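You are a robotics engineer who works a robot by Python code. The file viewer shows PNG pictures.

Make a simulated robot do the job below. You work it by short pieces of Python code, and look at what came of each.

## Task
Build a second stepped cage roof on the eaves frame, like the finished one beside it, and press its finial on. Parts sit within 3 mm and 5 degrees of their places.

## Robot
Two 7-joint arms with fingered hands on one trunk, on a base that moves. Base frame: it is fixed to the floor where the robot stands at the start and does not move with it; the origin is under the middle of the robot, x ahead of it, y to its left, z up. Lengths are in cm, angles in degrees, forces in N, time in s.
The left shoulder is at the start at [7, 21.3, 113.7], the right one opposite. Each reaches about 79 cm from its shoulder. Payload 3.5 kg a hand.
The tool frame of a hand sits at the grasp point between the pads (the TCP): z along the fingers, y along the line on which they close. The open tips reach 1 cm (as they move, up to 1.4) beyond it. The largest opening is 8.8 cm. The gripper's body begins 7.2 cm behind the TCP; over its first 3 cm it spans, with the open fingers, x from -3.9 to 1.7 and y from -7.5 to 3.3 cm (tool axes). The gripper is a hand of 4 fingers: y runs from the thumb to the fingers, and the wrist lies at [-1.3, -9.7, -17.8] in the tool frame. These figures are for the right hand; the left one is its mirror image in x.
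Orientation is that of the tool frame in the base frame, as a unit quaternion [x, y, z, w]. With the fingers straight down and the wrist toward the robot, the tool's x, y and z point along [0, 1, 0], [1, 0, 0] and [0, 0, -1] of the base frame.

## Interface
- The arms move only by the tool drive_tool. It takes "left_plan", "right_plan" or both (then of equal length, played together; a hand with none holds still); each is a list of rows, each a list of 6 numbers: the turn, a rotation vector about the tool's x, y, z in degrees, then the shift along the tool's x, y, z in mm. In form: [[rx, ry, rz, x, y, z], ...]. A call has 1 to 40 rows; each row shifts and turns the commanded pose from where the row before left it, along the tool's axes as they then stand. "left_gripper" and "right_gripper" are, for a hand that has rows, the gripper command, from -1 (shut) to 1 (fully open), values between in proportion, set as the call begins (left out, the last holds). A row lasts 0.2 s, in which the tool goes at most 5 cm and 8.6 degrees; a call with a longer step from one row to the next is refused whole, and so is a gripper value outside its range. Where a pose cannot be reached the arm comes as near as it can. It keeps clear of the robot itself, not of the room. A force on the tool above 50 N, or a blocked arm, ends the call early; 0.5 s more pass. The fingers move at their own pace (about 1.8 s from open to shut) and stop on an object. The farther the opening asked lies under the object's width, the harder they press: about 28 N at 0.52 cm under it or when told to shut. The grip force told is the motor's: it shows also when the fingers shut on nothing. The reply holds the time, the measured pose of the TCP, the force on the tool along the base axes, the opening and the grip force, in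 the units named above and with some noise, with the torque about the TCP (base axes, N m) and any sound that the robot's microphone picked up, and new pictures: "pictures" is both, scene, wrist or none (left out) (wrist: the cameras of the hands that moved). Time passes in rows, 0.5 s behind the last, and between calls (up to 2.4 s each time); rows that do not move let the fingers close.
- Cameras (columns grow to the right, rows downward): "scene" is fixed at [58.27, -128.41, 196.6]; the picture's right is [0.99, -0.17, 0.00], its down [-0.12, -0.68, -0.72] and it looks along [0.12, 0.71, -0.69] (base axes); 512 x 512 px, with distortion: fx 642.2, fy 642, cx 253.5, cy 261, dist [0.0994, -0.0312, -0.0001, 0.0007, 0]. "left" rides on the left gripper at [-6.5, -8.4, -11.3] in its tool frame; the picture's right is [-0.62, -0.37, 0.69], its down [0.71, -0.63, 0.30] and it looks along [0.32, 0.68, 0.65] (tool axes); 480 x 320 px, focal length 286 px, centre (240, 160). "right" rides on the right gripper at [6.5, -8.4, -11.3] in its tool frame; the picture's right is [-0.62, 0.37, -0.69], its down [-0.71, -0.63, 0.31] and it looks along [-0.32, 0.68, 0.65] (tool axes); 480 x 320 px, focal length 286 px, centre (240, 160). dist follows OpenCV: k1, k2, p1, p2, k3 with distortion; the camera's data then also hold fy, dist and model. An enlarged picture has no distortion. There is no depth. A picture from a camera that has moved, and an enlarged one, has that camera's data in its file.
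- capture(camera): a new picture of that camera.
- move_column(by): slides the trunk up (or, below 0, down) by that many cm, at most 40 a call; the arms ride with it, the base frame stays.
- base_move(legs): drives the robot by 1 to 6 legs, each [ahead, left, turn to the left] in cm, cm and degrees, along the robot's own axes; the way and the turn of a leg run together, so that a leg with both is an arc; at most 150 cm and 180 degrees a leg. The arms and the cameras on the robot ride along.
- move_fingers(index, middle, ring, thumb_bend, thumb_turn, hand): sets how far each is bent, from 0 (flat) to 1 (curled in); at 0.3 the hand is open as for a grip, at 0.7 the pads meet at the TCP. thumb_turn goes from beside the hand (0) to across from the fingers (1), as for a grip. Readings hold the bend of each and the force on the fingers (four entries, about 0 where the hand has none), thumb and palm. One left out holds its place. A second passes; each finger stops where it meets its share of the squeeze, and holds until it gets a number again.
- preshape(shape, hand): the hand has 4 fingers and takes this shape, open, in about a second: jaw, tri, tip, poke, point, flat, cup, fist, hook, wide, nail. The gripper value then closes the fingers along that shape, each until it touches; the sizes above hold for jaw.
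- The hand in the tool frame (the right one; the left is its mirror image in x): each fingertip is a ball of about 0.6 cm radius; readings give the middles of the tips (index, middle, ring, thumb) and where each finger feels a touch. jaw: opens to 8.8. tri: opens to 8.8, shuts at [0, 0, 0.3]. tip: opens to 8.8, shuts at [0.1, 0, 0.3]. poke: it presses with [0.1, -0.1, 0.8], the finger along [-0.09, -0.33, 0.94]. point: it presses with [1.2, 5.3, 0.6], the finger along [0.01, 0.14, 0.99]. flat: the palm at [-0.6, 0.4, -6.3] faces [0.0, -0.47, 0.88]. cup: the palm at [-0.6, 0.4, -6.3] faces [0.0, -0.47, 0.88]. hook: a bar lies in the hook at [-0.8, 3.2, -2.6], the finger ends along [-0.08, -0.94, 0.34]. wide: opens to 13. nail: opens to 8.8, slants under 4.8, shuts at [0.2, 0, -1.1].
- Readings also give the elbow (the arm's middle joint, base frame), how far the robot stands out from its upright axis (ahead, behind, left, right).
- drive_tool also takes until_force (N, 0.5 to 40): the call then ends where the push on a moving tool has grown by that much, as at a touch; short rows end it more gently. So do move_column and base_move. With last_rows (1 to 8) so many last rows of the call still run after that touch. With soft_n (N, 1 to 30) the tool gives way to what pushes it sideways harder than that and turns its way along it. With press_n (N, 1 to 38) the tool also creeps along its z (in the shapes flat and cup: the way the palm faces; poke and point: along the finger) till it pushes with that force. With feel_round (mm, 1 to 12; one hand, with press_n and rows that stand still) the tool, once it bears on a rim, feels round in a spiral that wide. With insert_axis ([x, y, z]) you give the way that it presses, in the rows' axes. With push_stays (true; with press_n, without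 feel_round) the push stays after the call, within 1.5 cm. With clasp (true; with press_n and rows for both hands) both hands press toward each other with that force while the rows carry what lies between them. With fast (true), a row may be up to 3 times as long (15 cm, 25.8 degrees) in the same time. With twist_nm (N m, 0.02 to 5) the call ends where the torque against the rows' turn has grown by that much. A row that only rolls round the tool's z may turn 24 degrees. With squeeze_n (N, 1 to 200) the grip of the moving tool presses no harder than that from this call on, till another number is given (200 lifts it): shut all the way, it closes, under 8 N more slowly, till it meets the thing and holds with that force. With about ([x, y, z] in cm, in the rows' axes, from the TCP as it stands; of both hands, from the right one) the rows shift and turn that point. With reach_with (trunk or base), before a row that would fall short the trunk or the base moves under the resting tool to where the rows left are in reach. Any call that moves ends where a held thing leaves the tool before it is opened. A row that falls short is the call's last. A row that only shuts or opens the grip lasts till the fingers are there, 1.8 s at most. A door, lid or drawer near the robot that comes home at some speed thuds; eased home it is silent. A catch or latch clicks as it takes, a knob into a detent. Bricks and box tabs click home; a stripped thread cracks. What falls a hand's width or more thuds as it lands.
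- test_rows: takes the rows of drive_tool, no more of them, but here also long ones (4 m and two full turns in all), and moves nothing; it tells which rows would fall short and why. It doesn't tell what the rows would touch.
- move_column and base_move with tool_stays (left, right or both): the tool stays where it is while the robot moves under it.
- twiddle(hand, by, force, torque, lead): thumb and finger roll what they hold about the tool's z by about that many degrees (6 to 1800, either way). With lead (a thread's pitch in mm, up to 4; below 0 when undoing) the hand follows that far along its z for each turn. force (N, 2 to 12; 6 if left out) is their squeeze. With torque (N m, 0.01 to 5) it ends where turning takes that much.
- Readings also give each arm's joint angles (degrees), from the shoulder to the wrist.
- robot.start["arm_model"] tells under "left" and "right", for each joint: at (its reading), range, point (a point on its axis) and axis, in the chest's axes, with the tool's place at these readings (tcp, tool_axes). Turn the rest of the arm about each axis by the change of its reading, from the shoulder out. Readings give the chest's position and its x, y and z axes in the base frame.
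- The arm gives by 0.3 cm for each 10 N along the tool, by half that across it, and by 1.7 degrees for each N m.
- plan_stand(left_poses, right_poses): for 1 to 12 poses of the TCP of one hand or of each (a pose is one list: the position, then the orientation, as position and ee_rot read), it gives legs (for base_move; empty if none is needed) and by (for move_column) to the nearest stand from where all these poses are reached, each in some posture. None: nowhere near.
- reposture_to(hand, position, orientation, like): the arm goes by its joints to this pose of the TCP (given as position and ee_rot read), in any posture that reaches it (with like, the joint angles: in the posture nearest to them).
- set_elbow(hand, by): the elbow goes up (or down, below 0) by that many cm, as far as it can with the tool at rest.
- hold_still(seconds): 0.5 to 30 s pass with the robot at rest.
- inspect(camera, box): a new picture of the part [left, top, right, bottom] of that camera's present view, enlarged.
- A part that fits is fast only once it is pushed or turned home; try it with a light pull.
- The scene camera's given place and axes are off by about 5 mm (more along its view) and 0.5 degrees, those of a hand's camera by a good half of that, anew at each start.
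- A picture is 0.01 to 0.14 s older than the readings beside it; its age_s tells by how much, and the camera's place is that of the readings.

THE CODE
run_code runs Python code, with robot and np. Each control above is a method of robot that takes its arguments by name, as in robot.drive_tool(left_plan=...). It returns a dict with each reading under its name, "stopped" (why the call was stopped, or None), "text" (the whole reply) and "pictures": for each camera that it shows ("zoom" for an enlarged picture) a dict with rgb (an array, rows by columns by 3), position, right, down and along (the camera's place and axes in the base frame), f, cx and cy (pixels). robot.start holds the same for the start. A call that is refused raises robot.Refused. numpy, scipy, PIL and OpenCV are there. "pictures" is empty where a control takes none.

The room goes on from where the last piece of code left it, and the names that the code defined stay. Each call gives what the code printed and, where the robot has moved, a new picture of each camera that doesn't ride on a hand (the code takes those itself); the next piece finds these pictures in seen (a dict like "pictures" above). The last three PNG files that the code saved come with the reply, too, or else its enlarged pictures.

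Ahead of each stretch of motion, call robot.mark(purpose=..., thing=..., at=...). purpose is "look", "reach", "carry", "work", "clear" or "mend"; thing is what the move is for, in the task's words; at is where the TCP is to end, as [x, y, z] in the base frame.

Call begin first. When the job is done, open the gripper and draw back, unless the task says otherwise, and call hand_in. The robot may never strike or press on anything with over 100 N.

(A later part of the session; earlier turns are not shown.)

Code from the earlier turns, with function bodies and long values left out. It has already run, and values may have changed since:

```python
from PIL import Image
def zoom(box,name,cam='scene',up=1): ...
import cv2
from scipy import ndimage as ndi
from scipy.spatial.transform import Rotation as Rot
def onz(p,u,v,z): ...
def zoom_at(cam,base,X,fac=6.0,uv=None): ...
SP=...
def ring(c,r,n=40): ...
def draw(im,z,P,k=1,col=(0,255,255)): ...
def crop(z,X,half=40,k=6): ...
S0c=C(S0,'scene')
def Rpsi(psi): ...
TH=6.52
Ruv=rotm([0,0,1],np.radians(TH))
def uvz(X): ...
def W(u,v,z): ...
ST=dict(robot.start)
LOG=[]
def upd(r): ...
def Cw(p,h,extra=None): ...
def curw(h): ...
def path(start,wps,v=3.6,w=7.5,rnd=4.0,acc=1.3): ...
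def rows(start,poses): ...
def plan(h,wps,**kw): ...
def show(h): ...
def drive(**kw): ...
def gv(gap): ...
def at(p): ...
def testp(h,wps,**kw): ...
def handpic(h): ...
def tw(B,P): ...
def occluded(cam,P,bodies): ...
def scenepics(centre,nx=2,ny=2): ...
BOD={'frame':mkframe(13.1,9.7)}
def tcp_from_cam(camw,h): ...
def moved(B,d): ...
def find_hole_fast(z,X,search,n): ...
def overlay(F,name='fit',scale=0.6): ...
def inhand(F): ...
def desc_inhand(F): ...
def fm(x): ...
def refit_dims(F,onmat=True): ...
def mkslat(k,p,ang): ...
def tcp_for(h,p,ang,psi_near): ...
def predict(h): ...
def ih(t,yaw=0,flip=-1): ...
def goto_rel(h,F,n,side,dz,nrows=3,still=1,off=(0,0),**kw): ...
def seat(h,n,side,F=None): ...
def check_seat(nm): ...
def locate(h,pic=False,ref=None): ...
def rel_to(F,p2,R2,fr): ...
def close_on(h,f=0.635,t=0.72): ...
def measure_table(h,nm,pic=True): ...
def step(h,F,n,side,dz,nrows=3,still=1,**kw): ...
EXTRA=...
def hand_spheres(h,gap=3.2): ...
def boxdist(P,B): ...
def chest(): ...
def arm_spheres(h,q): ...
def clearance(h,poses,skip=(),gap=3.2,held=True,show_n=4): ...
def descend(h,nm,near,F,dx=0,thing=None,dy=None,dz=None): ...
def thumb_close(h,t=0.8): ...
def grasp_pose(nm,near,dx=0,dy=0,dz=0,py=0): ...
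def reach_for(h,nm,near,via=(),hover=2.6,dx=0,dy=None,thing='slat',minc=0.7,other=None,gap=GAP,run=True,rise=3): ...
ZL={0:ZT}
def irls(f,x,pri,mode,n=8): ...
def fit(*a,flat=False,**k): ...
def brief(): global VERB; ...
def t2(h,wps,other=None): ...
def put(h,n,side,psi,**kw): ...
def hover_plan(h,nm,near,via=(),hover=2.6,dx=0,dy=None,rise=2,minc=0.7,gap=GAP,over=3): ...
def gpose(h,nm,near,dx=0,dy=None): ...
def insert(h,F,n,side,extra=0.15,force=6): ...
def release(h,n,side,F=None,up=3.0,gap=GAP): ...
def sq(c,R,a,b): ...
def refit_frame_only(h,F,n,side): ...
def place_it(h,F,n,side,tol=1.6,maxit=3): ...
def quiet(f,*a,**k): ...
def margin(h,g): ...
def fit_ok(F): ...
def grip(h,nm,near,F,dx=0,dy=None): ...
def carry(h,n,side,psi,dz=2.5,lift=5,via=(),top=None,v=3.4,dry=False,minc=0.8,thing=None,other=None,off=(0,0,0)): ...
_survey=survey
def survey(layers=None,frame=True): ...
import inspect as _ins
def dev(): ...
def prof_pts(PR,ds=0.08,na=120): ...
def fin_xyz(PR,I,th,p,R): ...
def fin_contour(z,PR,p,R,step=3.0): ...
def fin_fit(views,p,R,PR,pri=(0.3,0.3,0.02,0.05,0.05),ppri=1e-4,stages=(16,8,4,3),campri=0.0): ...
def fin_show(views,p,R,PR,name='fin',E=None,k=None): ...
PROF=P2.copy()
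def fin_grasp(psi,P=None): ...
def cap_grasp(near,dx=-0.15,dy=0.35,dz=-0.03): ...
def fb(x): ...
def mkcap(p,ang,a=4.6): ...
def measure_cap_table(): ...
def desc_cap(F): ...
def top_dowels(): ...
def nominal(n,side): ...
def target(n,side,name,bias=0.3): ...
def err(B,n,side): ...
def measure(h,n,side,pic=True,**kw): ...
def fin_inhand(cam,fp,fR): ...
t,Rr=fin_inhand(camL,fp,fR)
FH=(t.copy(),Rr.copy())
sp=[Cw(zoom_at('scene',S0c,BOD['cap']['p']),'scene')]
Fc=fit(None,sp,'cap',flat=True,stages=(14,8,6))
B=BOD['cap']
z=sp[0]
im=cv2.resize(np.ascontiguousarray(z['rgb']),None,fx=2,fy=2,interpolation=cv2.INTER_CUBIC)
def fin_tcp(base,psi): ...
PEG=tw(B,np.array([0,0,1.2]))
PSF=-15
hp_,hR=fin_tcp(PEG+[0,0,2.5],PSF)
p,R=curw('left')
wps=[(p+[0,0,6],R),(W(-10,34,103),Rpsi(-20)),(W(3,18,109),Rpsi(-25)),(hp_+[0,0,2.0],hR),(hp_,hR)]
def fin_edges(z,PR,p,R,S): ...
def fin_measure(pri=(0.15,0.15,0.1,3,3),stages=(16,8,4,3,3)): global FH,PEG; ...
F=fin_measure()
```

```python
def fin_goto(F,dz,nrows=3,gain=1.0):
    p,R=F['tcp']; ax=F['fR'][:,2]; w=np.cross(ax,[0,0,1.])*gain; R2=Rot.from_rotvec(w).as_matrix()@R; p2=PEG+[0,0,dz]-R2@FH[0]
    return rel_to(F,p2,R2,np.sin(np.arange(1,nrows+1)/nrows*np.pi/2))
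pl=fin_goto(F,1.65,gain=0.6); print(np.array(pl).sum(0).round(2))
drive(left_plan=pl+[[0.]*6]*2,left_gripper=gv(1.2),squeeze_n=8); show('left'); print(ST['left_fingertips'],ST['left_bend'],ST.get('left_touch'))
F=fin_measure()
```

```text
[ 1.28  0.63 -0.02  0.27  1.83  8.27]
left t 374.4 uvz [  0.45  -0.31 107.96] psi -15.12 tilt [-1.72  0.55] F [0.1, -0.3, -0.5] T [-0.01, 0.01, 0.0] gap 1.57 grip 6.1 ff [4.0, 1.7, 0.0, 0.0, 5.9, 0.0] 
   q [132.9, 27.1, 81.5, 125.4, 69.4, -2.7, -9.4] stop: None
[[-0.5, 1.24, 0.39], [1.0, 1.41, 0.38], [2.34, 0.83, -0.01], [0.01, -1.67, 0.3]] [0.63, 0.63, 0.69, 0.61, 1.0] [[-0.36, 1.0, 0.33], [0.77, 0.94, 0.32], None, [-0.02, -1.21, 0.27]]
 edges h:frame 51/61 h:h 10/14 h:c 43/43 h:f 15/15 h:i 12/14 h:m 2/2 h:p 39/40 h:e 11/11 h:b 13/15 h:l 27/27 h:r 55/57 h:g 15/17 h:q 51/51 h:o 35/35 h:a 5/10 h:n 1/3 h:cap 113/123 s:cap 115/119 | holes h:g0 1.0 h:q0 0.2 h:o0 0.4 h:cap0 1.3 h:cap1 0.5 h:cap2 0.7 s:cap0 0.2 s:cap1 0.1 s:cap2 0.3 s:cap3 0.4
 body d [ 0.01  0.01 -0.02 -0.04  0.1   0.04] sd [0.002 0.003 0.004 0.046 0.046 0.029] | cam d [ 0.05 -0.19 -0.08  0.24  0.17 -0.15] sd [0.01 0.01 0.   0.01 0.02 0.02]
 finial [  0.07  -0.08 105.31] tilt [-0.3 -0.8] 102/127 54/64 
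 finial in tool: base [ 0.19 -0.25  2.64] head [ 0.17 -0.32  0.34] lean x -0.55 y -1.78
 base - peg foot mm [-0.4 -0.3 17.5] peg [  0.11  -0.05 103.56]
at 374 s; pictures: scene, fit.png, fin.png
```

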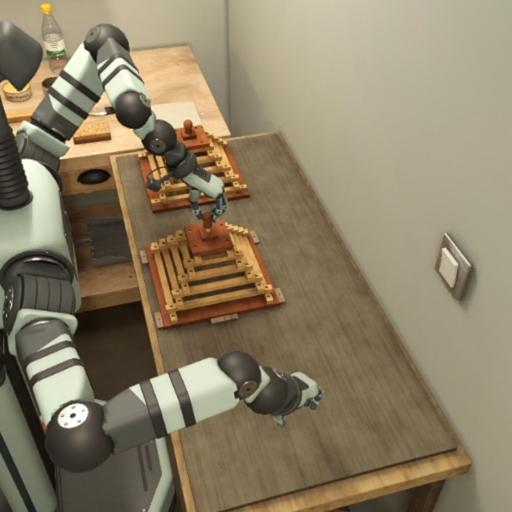

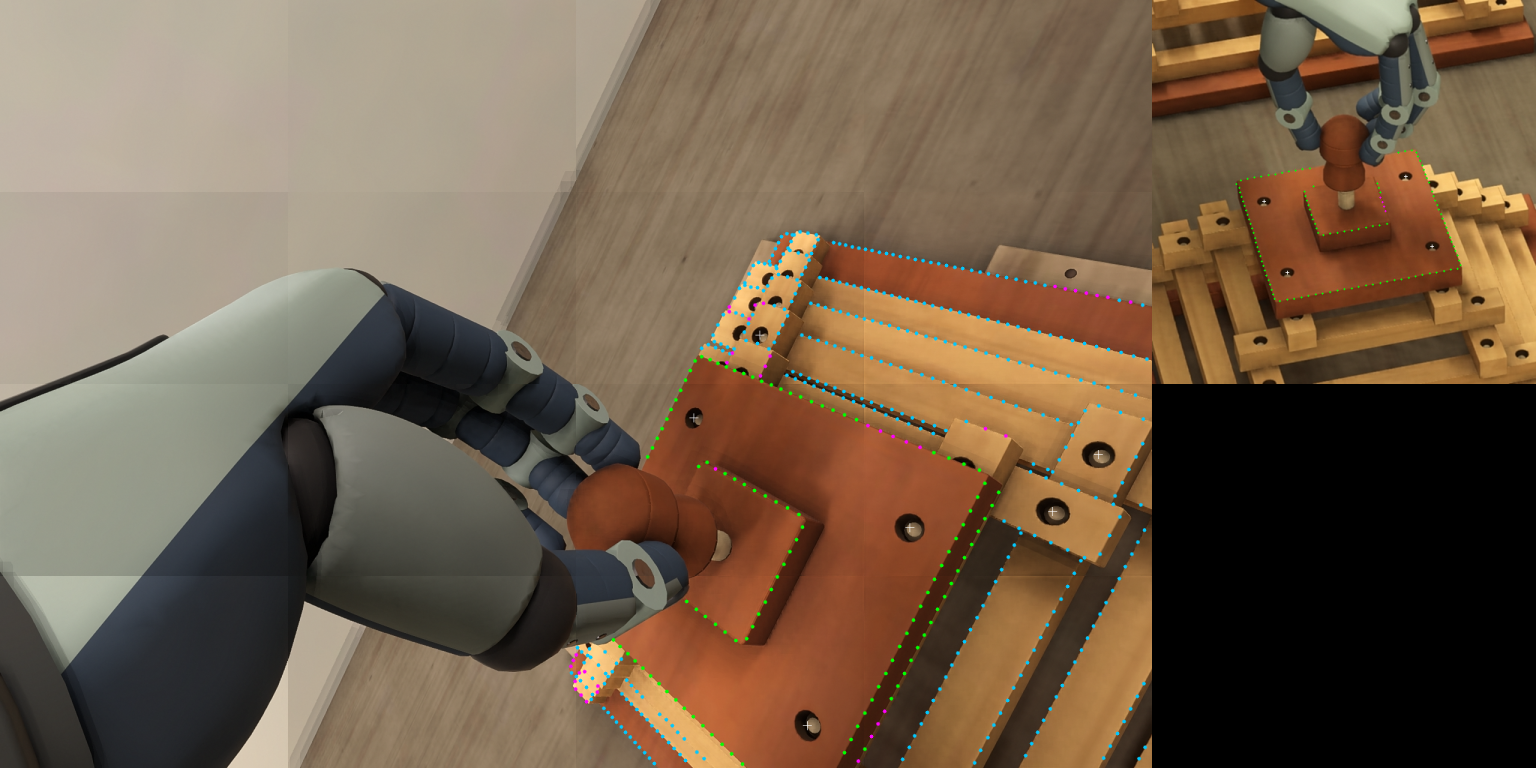

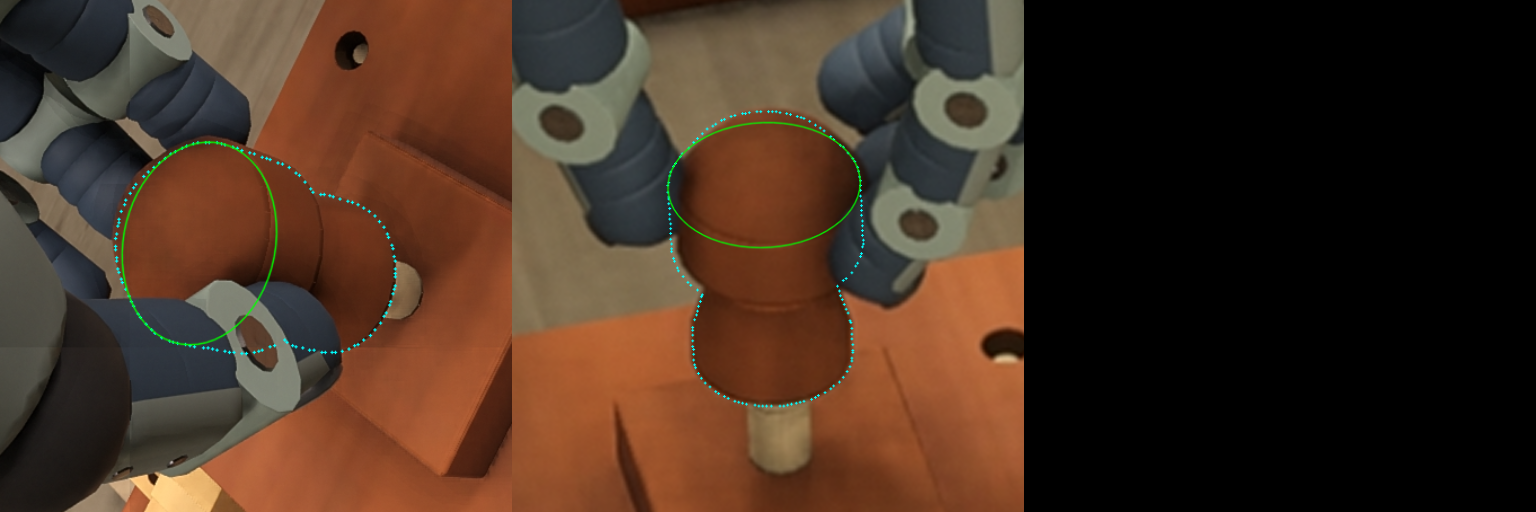

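```python
R=F['tcp'][1]; sh=(PEG-F['fp']); sh[2]=0
st=[0.2,0.2,0.12,0.12,0.15,0.2,0.2,0.2,0.2,0.15,0.12]
pl=[[0,0,0]+[float(10*x) for x in R.T@(np.array([0,0,-s])+(sh if i==0 else 0))] for i,s in enumerate(st)]
robot.mark(purpose='work',thing='finial',at=at(curw('left')[0]-[0,0,1.75]))
r=drive(left_plan=pl+[[0.]*6],until_force=5); show('left'); print(ST['left_fingertips'],ST['left_bend'],ST.get('left_touch'))
F=fin_measure(pri=(0.15,0.15,0.2,3,3))
```

```text
left t 377.3 uvz [  0.4   -0.29 106.1 ] psi -15.12 tilt [-1.58  0.37] F [-0.3, 1.2, 2.6] T [0.0, -0.01, 0.02] gap 1.62 grip 8.4 ff [5.0, 2.7, 0.0, 0.0, 7.9, 0.0] 
   q [131.1, 27.0, 79.9, 126.9, 68.3, 0.5, -8.6] stop: None
[[-0.5, 1.24, 0.39], [0.9, 1.29, 0.29], [2.34, 0.83, -0.01], [-0.1, -1.76, 0.27]] [0.63, 0.64, 0.69, 0.61, 1.0] [[-0.35, 1.07, 0.43], [0.77, 0.9, 0.35], None, [-0.12, -1.28, 0.34]]
 edges h:frame 45/59 h:h 9/14 h:c 41/42 h:f 14/14 h:i 11/14 h:m 3/3 h:p 41/41 h:e 9/9 h:b 12/14 h:l 29/29 h:r 54/54 h:g 12/13 h:q 51/51 h:o 35/35 h:a 5/11 h:n 2/5 h:cap 105/117 s:cap 107/109 | holes h:g0 0.8 h:q0 0.3 h:o0 0.7 h:cap0 1.3 h:cap1 0.5 h:cap2 0.7 s:cap0 0.2 s:cap1 0.1 s:cap2 0.2 s:cap3 0.4
 body d [ 0.01 -0.   -0.01  0.01  0.07  0.05] sd [0.002 0.003 0.004 0.047 0.045 0.028] | cam d [ 0.07 -0.15 -0.15  0.25  0.11 -0.32] sd [0.01 0.01 0.   0.01 0.02 0.02]
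 finial [  0.15  -0.07 103.58] tilt [-1.3  0.1] 94/121 54/66 
 finial in tool: base [ 0.13 -0.21  2.59] head [ 0.13 -0.33  0.29] lean x -0.04 y -2.98
 base - peg foot mm [ 0.3 -0.1  0.2] peg [  0.12  -0.06 103.57]
at 377 s; pictures: scene, fit.png, fin.png
```

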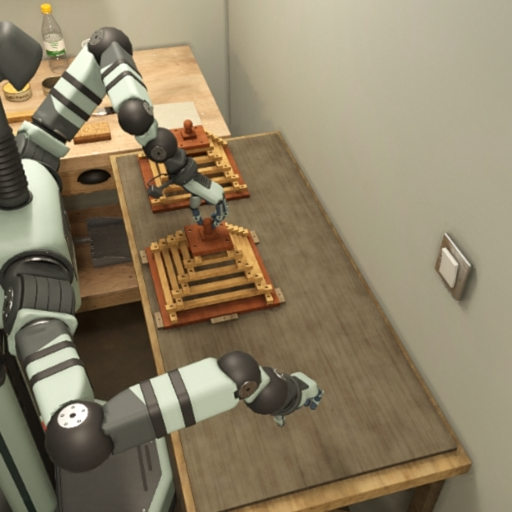

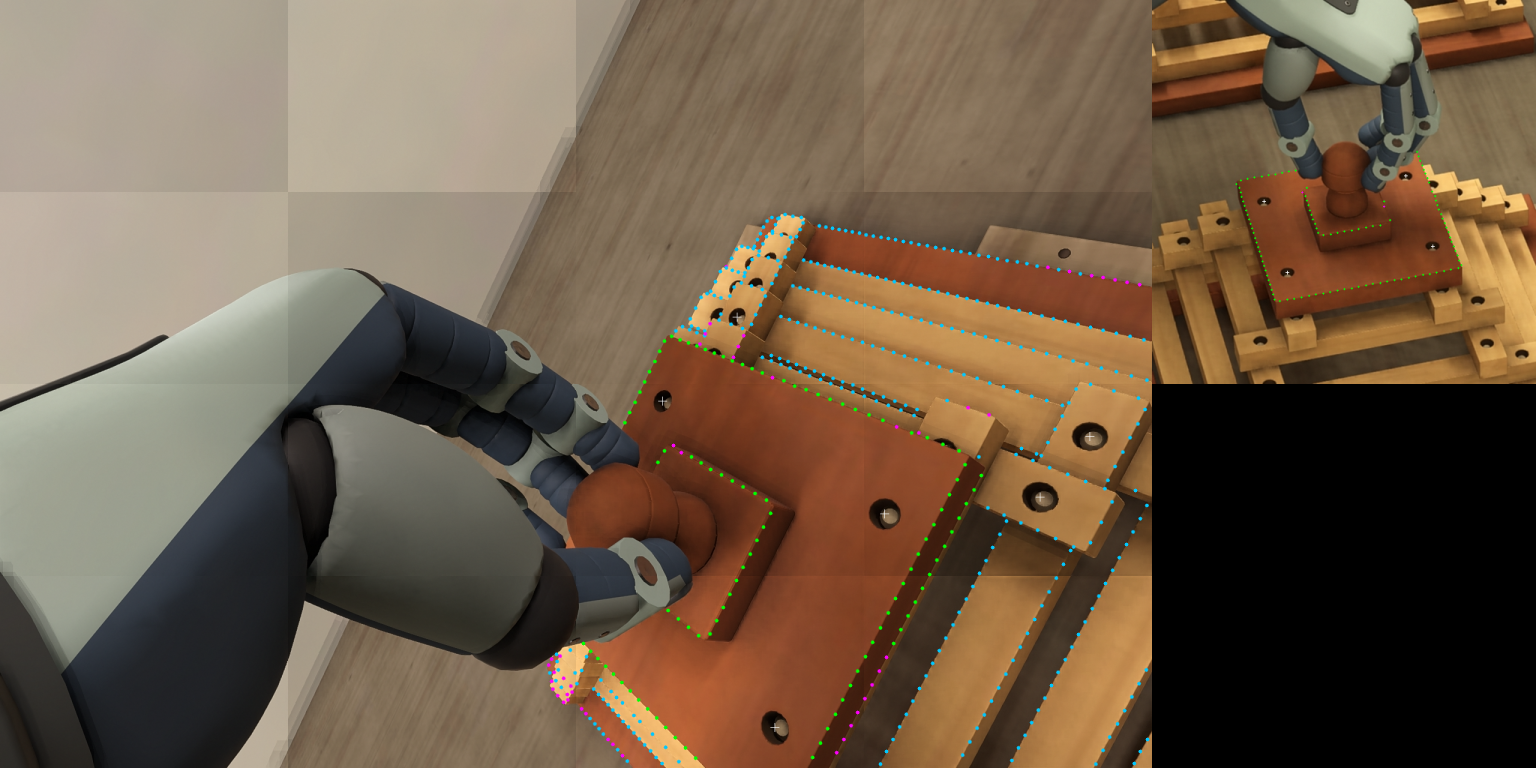

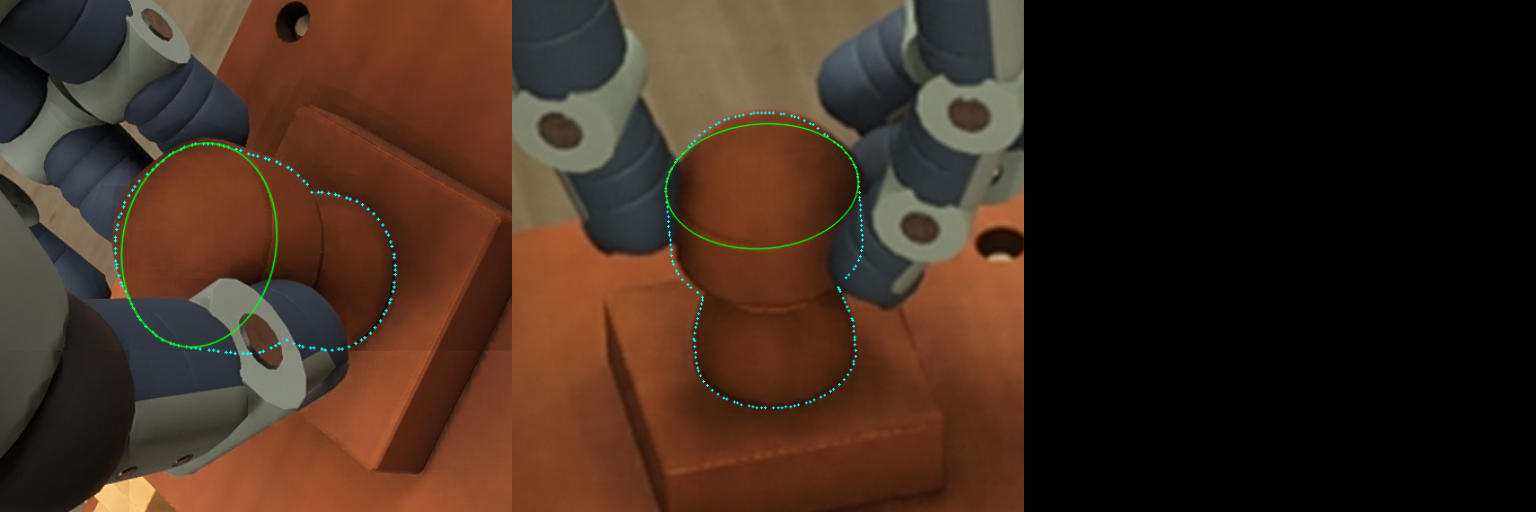

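```python
R=F['tcp'][1]; dn_=R.T@np.array([0,0,-1.])
pl=[[0.]*6]*2+[[0,0,0]+[float(x) for x in 0.8*dn_]]*9+[[0.]*6]*2
robot.mark(purpose='work',thing='finial',at=at(curw('left')[0]-[0,0,0.3]))
r=drive(left_plan=pl,until_force=11,squeeze_n=13); show('left'); print(ST['left_fingertips'],ST['left_bend'],ST.get('left_touch'))
print(r['text'])
F=fin_measure(pri=(0.15,0.15,0.3,3,3),stages=(24,12,6,3,3))
```

```text
>> ["stopped in row 12 (left hand): the force on the tool changed by as much as was asked; the commanded pose now lies on the row's line, as far along as the tool got"]
left t 380.2 uvz [  0.45  -0.41 106.08] psi -15.12 tilt [-1.42  0.35] F [-1.3, 0.6, 4.0] T [0.03, 0.01, 0.0] gap 1.45 grip 13.2 ff [7.9, 4.6, 0.1, 0.0, 13.3, 0.0] 
   q [131.1, 26.9, 79.7, 126.9, 68.1, 0.9, -8.5] stop: stopped in row 12 (left hand): the force on the tool changed by as much as was asked; the commanded pose now lies on the row's line, as far along as the tool got
[[-0.54, 1.23, 0.28], [0.96, 1.2, 0.29], [2.34, 0.83, -0.01], [0.03, -1.67, 0.31]] [0.64, 0.65, 0.69, 0.61, 1.0] [[-0.39, 0.91, 0.43], [0.77, 0.89, 0.27], None, [-0.08, -1.28, 0.19]]
clock: 380.2
left_position: [66.8, -21.54, 106.19]
left_ee_rot: [0.795, 0.607, -0.008, -0.01]
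left_wrist_force: [-1.3, 0.6, 4.0]
left_ft_torque: [0.03, 0.01, 0.0]
left_finger_gap: 1.45
left_grasp_force: 13.2
left_shape: jaw
left_bend: [0.64, 0.65, 0.69, 0.61, 1.0]
left_finger forces: [7.9, 4.6, 0.1, 0.0, 13.3, 0.0]
left_fingertips: [[-0.54, 1.23, 0.28], [0.96, 1.2, 0.29], [2.34, 0.83, -0.01], [0.03, -1.67, 0.31]]
left_touch: [[-0.39, 0.91, 0.43], [0.77, 0.89, 0.27], -, [-0.08, -1.28, 0.19]]
left_joint angles: [131.1, 26.9, 79.7, 126.9, 68.1, 0.9, -8.5]
left_elbow: [49.78, 5.0, 133.43]
right_position: [76.3, -65.39, 97.92]
right_ee_rot: [0.424, 0.906, 0.001, -0.001]
right_wrist_force: [-0.9, 0.8, 0.0]
right_ft_torque: [-0.02, 0.0, 0.0]
right_finger_gap: 4.8
right_grasp_force: 0.0
right_shape: jaw
right_bend: [0.47, 0.48, 0.48, 0.5, 1.0]
right_finger forces: [0.1, 0.0, 0.0, 0.0, 0.0, 0.0]
right_fingertips: [[0.51, 3.15, 0.4], [-0.94, 3.13, 0.32], [-2.4, 3.19, 0.03], [-0.07, -3.13, 0.21]]
right_joint angles: [152.0, 81.2, 32.6, 99.6, 56.2, -18.4, -100.6]
right_elbow: [43.3, -78.62, 120.28]
left joints allow a turn about the tool's z of: [180.0, -80.0]
trunk travel left (down, up): [-72.1, 11.9]
robot x, y, heading: [25.54, -30.17, 6.4]
stands out: [52.2, 26.5, 38.1, 56.5]
chest position: [26.02, -30.07, 115.84]
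chest axes: [[0.9933, 0.1154, -0.0018], [-0.1154, 0.9933, 0.0014], [0.002, -0.0011, 1.0]]
heard: snap
stopped in row 12 (left hand): the force on the tool changed by as much as was asked; the commanded pose now lies on the row's line, as far along as the tool got
 edges h:frame 42/59 h:h 9/14 h:c 42/42 h:f 13/13 h:i 10/14 h:m 1/2 h:p 40/40 h:e 8/8 h:b 10/13 h:l 27/27 h:r 56/56 h:g 11/15 h:q 49/50 h:o 32/35 h:a 5/12 h:n 0/4 h:cap 111/115 s:cap 107/109 | holes h:g0 0.6 h:q0 0.6 h:o0 0.5 h:cap0 1.9 h:cap1 0.9 h:cap2 1.0 s:cap0 0.4 s:cap1 0.3 s:cap2 0.3 s:cap3 0.3
 body d [ 0.05  0.   -0.03  0.03 -0.04  0.07] sd [0.002 0.003 0.004 0.048 0.047 0.029] | cam d [ 0.1  -0.07 -0.21  0.16  0.21 -0.15] sd [0.01 0.01 0.   0.01 0.02 0.02]
 finial [  0.16  -0.08 103.58] tilt [-1.9  1. ] 90/126 36/61 
 finial in tool: base [ 0.18 -0.22  2.53] head [ 0.2  -0.37  0.23] lean x 0.51 y -3.60
 base - peg foot mm [ 0.1 -0.2  0.3] peg [  0.15  -0.06 103.55]
at 380 s; pictures: scene, fit.png, fin.png
```

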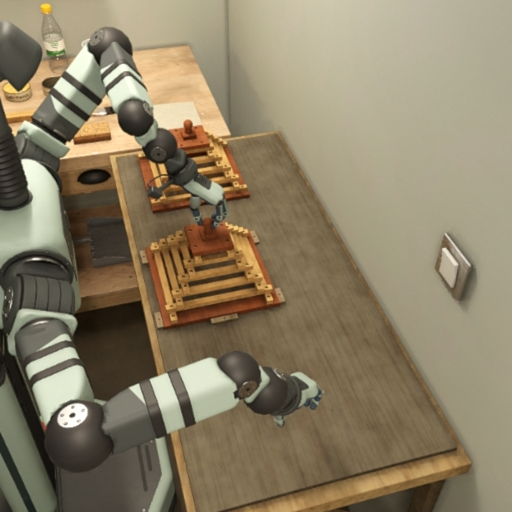

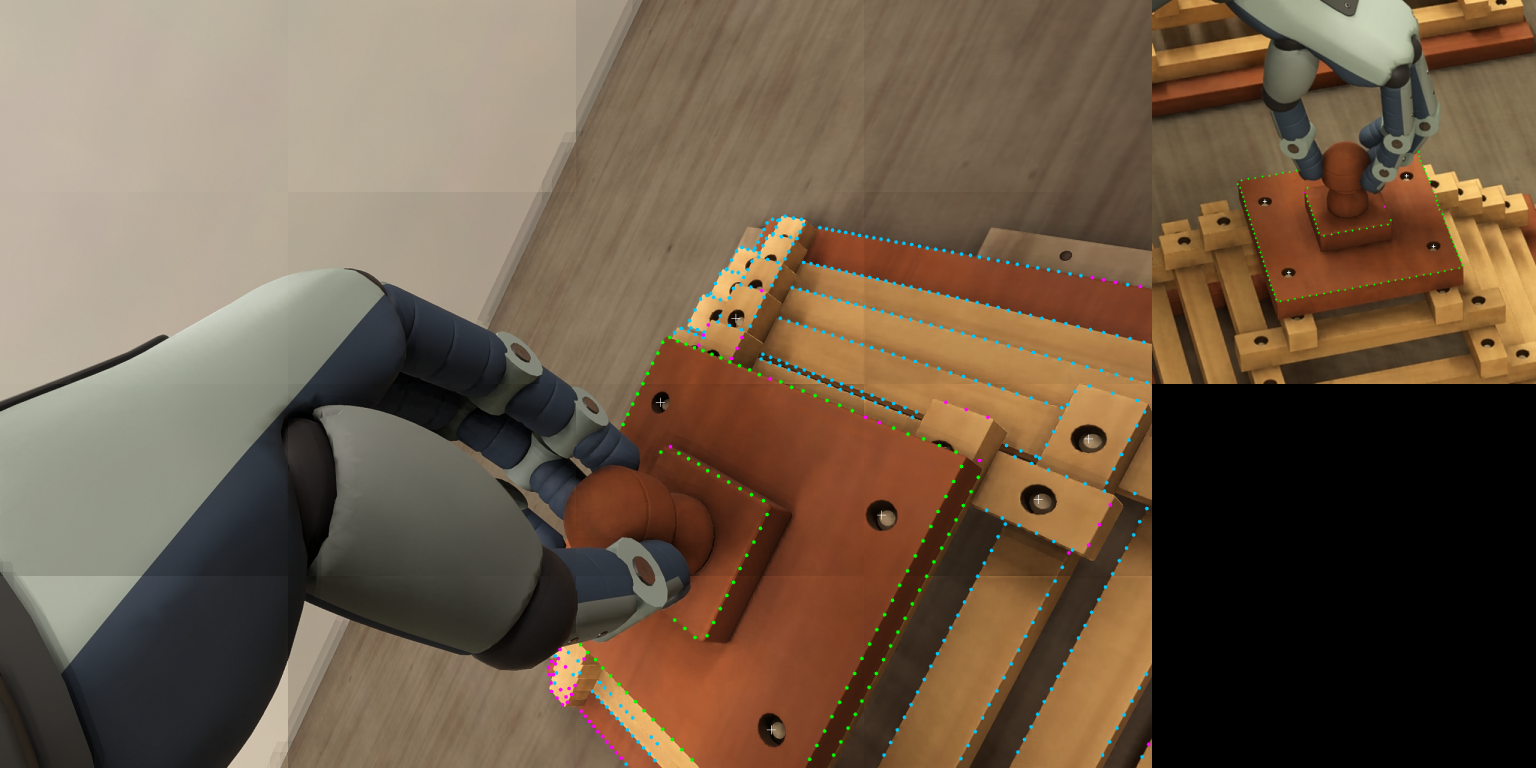

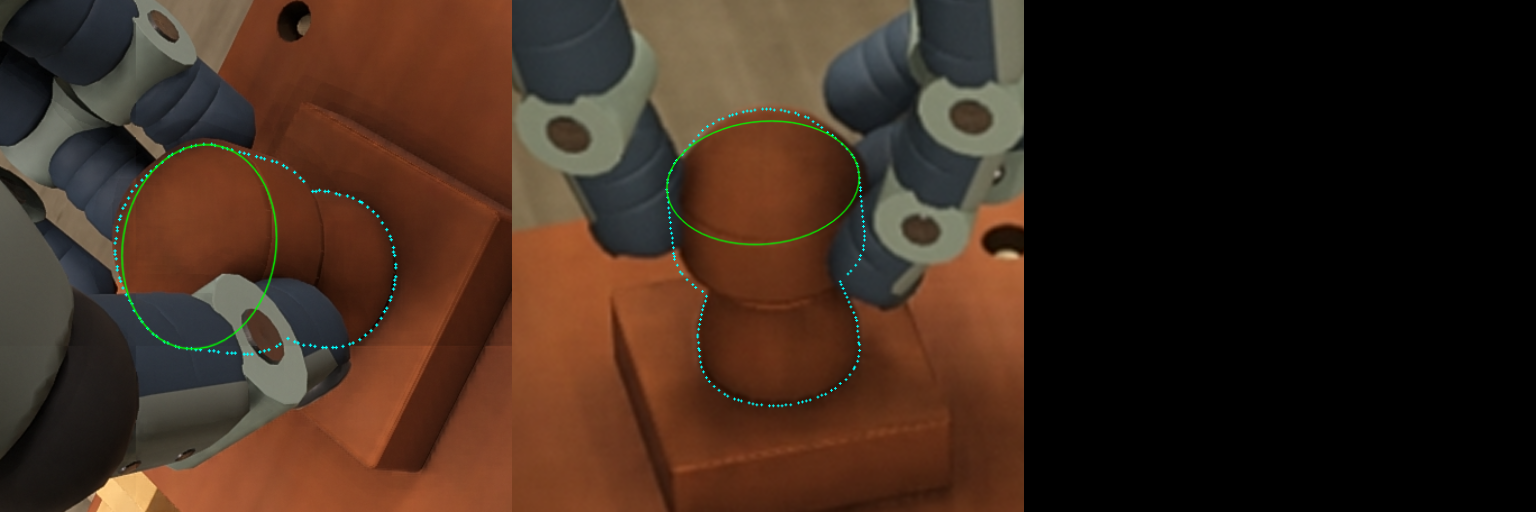

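```python
print(type(LOG),len(LOG)); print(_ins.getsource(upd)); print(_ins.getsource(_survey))
for r_ in LOG:
    t_=r_['text'] if isinstance(r_,dict) and 'text' in r_ else str(r_)
    if 'heard' in t_: print([l for l in t_.split('\n') if 'heard' in l or 'clock' in l])
BOD['cap']=F['B']
quiet(survey,[1,2,3,4,5,6,7,8,9],frame=True); dev(); print('frame',uvz(BOD['frame']['p']).round(3),np.degrees(np.arctan2(BOD['frame']['R'][1,0],BOD['frame']['R'][0,0]))-TH,'cap',uvz(BOD['cap']['p']).round(3))
```

```text
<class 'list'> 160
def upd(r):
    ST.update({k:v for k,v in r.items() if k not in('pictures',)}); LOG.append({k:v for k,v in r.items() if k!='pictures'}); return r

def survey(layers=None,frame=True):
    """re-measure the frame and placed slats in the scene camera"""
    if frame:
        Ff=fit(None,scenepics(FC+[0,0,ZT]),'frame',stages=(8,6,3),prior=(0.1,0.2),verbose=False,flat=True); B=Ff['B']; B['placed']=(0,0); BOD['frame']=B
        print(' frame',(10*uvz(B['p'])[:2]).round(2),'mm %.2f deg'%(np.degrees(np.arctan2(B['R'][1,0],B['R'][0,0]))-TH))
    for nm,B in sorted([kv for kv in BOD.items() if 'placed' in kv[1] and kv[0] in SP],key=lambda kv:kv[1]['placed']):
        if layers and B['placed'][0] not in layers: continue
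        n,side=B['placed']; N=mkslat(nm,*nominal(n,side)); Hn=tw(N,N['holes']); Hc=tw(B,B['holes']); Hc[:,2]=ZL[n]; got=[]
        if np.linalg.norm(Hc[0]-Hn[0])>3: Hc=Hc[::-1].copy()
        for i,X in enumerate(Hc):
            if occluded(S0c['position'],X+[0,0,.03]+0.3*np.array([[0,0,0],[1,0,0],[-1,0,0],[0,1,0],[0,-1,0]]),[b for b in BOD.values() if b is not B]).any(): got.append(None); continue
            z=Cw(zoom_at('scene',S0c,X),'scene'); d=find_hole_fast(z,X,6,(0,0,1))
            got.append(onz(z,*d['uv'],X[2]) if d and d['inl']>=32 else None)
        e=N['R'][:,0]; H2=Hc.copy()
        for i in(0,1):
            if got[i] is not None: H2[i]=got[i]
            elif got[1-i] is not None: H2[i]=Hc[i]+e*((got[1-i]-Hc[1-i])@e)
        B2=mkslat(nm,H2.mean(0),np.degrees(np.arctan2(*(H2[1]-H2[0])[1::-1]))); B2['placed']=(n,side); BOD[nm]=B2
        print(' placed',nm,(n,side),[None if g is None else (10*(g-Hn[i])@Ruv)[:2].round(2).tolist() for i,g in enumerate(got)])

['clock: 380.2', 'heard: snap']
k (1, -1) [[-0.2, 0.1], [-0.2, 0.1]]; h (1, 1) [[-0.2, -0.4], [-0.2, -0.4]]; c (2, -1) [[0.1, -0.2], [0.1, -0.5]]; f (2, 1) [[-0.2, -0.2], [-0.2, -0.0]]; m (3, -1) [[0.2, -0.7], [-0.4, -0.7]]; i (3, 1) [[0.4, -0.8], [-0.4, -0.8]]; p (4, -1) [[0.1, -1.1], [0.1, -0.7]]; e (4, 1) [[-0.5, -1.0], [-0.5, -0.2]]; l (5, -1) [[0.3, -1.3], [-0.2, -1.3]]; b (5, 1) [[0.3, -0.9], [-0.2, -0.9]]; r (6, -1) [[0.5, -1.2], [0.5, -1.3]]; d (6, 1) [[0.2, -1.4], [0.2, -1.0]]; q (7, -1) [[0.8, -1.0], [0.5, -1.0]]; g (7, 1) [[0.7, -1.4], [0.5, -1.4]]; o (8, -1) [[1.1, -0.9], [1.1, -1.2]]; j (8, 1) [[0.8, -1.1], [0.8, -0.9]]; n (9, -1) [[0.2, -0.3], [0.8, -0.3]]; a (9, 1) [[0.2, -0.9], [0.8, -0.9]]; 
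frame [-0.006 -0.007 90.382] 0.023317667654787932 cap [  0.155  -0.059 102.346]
at 380 s; pictures: 3432_zoom.png, 3433_zoom.png, 3434_zoom.png
```

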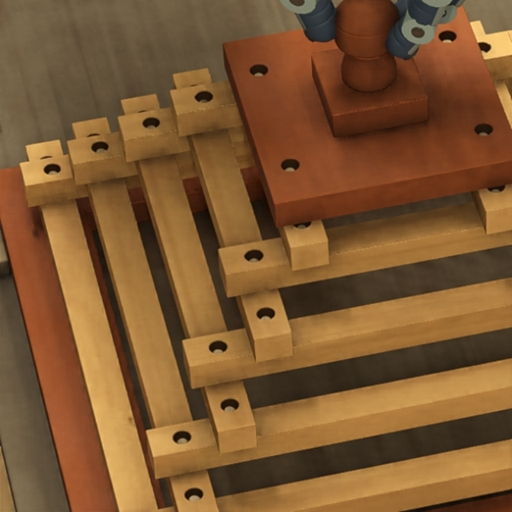

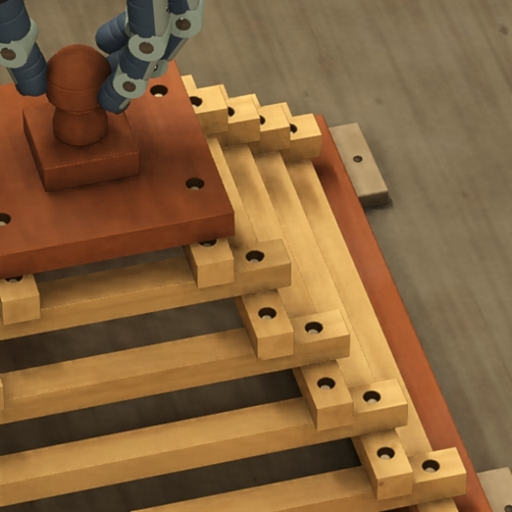

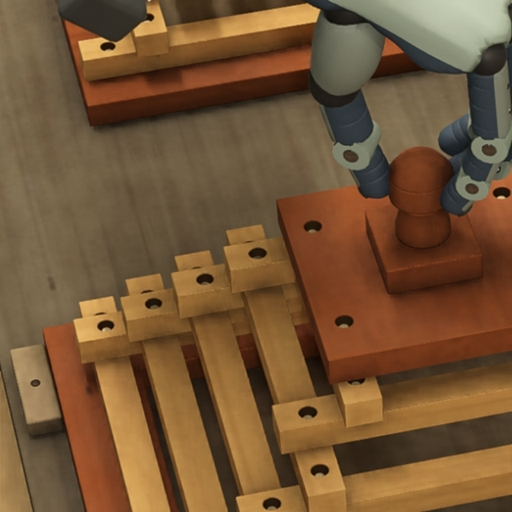

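```python
p,R=curw('left'); pk=W(-4,22,114)
wps=[(p+[0,0,6],R),(pk,Rpsi(-45))]; tt=testp('left',wps); print(tt); ps=path((p,R),wps); clearance('left',ps[1:],gap=3.8)
if 'every row' in tt[1]:
    robot.mark(purpose='clear',thing='finial',at=at(pk))
    r=drive(left_plan=[[0.]*6]*3+rows((p,R),ps),left_gripper=gv(4.2)); show('left'); print([l for l in r['text'].split('\n') if 'heard' in l])
    sp=[Cw(zoom_at('scene',S0c,BOD['cap']['p']+[0,0,1.5]),'scene')]
    B=mkcap(np.r_[BOD['cap']['p'][:2],ZL[10]],np.degrees(np.arctan2(BOD['cap']['R'][1,0],BOD['cap']['R'][0,0]))); BOD['cap']=B
    Fc=fit(None,sp,'cap',flat=True,stages=(14,8,6)); BOD['cap']=B=Fc['B']; print('cap',uvz(B['p']).round(3),np.degrees(np.arctan2(B['R'][1,0],B['R'][0,0]))-TH)
    survey([1,2,3,4,5,6,7,8,9],frame=True)
    PEG=tw(B,np.array([0,0,1.2]))
    f1=fin_fit(sp,PEG,np.eye(3),PROF,pri=(0.01,0.01,0.2,2,2),stages=(12,6,3,3))
    Mp=np.r_[EXTRA['model']['p'][:2],ZL[10]+1.2]; zm_=Cw(zoom_at('scene',S0c,Mp),'scene')
    f2=fin_fit([zm_],Mp,np.eye(3),PROF,pri=(0.01,0.01,0.2,2,2),stages=(12,6,3,3))
    c1=crop(sp[0],PEG+[0,0,0.8],half=170,k=2); c2=crop(zm_,Mp+[0,0,0.8],half=170,k=2)
    Image.fromarray(np.hstack([c1['rgb'],c2['rgb']])).save('b.png')
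    zoom([120,105,300,335],'both',up=2)
```

```text
(11, 'every row is in reach')
 clear: cap (3.5, 'thumb', 0); a (5.6, 'tip', 0); n (6.2, 'thumb', 0); o (7.2, 'tip', 0) of 10
left t 384.7 uvz [ -3.96  22.12 113.83] psi -44.66 tilt [-0.11 -0.04] F [-0.3, -0.5, 0.9] T [0.0, 0.01, -0.01] gap 4.04 grip 0.2 ff [0.0, 0.0, 0.0, 0.0, 0.0, 0.1] 
   q [150.5, 74.3, 73.0, 120.3, 77.2, -35.5, -81.5] stop: None
[]
 edges s:cap 125/130 | holes s:cap0 0.1 s:cap1 0.0 s:cap2 0.1 s:cap3 0.1
 body d [ 0.   -0.02 -0.   -0.    0.    0.07] sd [0.003 0.004 0.    0.001 0.001 0.043] | cam d [0. 0. 0. 0. 0. 0.] sd [0.12 0.12 0.12 0.15 0.15 0.15]
cap [  0.158  -0.079 102.377] 0.1371581847329928
 frame [-0.08 -0.04] mm 0.02 deg
 placed k (1, -1) [[-0.17, 0.1], None]
 placed h (1, 1) [[-0.18, -0.36], None]
 placed c (2, -1) [[0.15, -0.19], [0.07, -0.46]]
 placed f (2, 1) [[-0.21, -0.18], None]
 placed m (3, -1) [[0.18, -0.62], None]
 placed i (3, 1) [[0.35, -0.78], None]
 placed p (4, -1) [[0.13, -1.01], [0.07, -0.67]]
 placed e (4, 1) [[-0.52, -0.9], None]
 placed l (5, -1) [[0.34, -1.21], None]
 placed b (5, 1) [[0.35, -0.91], None]
 placed r (6, -1) [[0.58, -1.11], [0.49, -1.31]]
 placed d (6, 1) [[0.23, -1.29], None]
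 placed q (7, -1) [[0.84, -1.01], None]
 placed g (7, 1) [[0.75, -1.3], None]
 placed o (8, -1) [[1.04, -0.87], [1.06, -1.2]]
 placed j (8, 1) [[0.84, -1.01], None]
 placed n (9, -1) [None, None]
 placed a (9, 1) [None, None]
 finial [  0.15  -0.16 103.62] tilt [0.2 2. ] 89/89 
 finial [  4.13  39.72 103.71] tilt [-0.2  0.6] 22/22
at 385 s; pictures: scene, b.png, both.png
```

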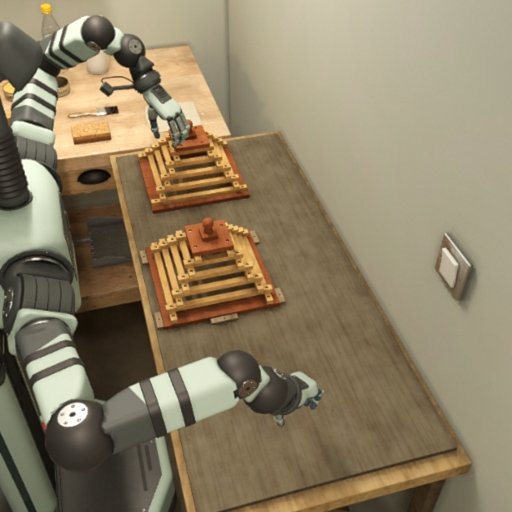

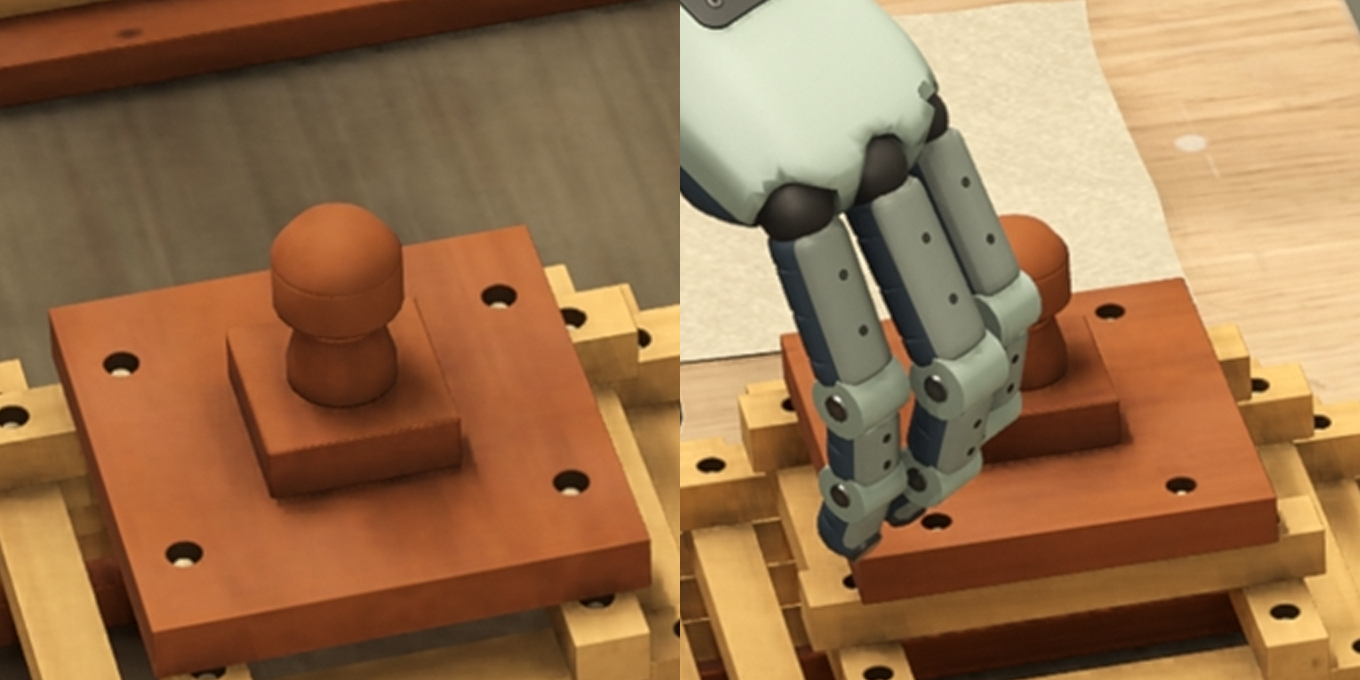

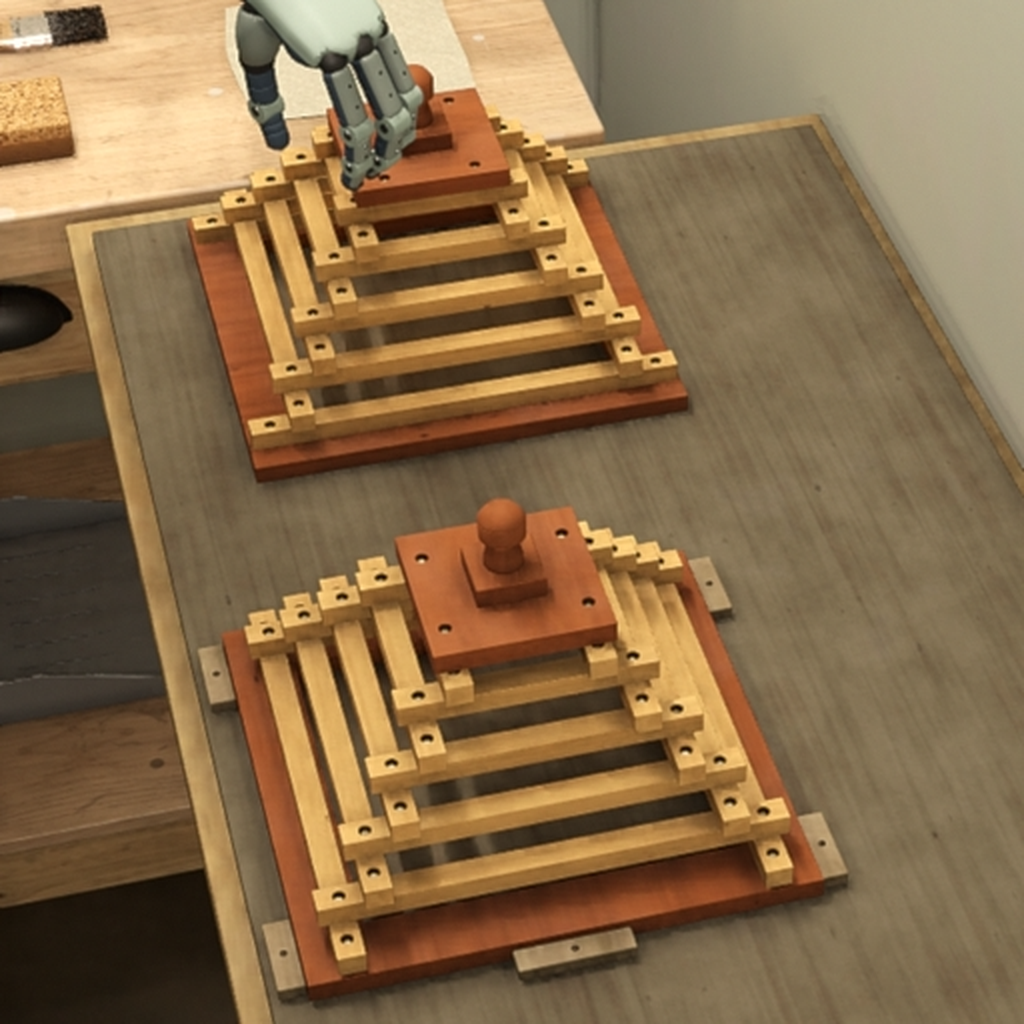

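```python
hp=handpic('left')
keep={k:BOD[k].get('track',True) for k in BOD}
Fv=fit(hp,[],None,stages=(20,10,5,3),camprior=(0.25,0.2),near=40)
cam=Fv['cam']; c=crop(cam,W(0,0,98),half=400,k=1); Image.fromarray(cv2.resize(c['rgb'],None,fx=1.4,fy=1.4,interpolation=cv2.INTER_CUBIC)).save('a.png')
# holes seen by this second camera, against the nominal places
for key,kind,z,own,X,uv in Fv['HO']:
    nm=key[2]
    if nm in SP:
        N=mkslat(nm,*nominal(*BOD[nm]['placed'])); Hn=tw(N,N['holes']); P_=onz(cam,*uv,X[2]); Hn=Hn[np.argmin(np.linalg.norm(Hn-P_,axis=1))]; print(nm,BOD[nm]['placed'],(10*(P_-Hn)@Ruv)[:2].round(1),end='; ')
    elif nm=='cap': print('cap',(10*(onz(cam,*uv,X[2])-X)@Ruv)[:2].round(1),end='; ')
zs_=Cw(zoom_at('scene',S0c,PEG+[0,0,1]),'scene'); print()
f3=fin_fit([cam,zs_],PEG,np.eye(3),PROF,pri=(0.1,0.1,0.2,3,3),stages=(12,6,3,3))
now=robot.capture(camera='scene')['pictures']['scene']['rgb']; st=robot.start['pictures']['scene']['rgb']
Image.fromarray(np.hstack([np.asarray(st),np.asarray(now)]).astype(np.uint8)).resize((1536,768),Image.LANCZOS).save('b.png')
```

```text
edges h:frame 166/178 h:k 110/110 h:h 3/15 h:f 117/120 h:i 4/15 h:m 96/96 h:e 99/102 h:b 5/14 h:l 73/73 h:d 77/77 h:g 14/15 h:q 53/53 h:j 50/51 h:o 0/5 h:a 7/9 h:n 9/9 h:cap 107/117 | holes h:k1 0.9 h:h1 2.5 h:f0 0.7 h:i1 2.3 h:m1 0.3 h:e0 0.3 h:b1 1.8 h:l1 0.2 h:d0 0.6 h:g1 1.3 h:q1 0.5 h:j0 1.2 h:cap0 2.3 h:cap1 1.0 h:cap2 2.1 h:cap3 1.3
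 body d [0. 0. 0. 0. 0. 0.] sd [0.3 0.3 0.3 1.  1.  1. ] | cam d [-0.15 -0.37 -0.12  0.32  0.   -0.35] sd [0.01 0.02 0.01 0.02 0.02 0.02]
k (1, -1) [-0.3  0.1]; h (1, 1) [ 0.9 -0.1]; f (2, 1) [-0.3 -0.2]; i (3, 1) [ 0.5 -0.6]; m (3, -1) [-0.3 -0.6]; e (4, 1) [-0.5 -1. ]; b (5, 1) [ 0.5 -0.8]; l (5, -1) [-0.1 -1.2]; d (6, 1) [ 0.2 -1.1]; g (7, 1) [ 0.9 -1.1]; q (7, -1) [ 0.5 -0.9]; j (8, 1) [ 0.8 -0.6]; cap [-0.2  0.9]; cap [-0.   0.3]; cap [-0.2  1. ]; cap [0.1 0.4]; 
 finial [  0.15  -0.03 103.61] tilt [ 0.  -0.8] 116/116 84/89
at 385 s; pictures: a.png, b.png
```

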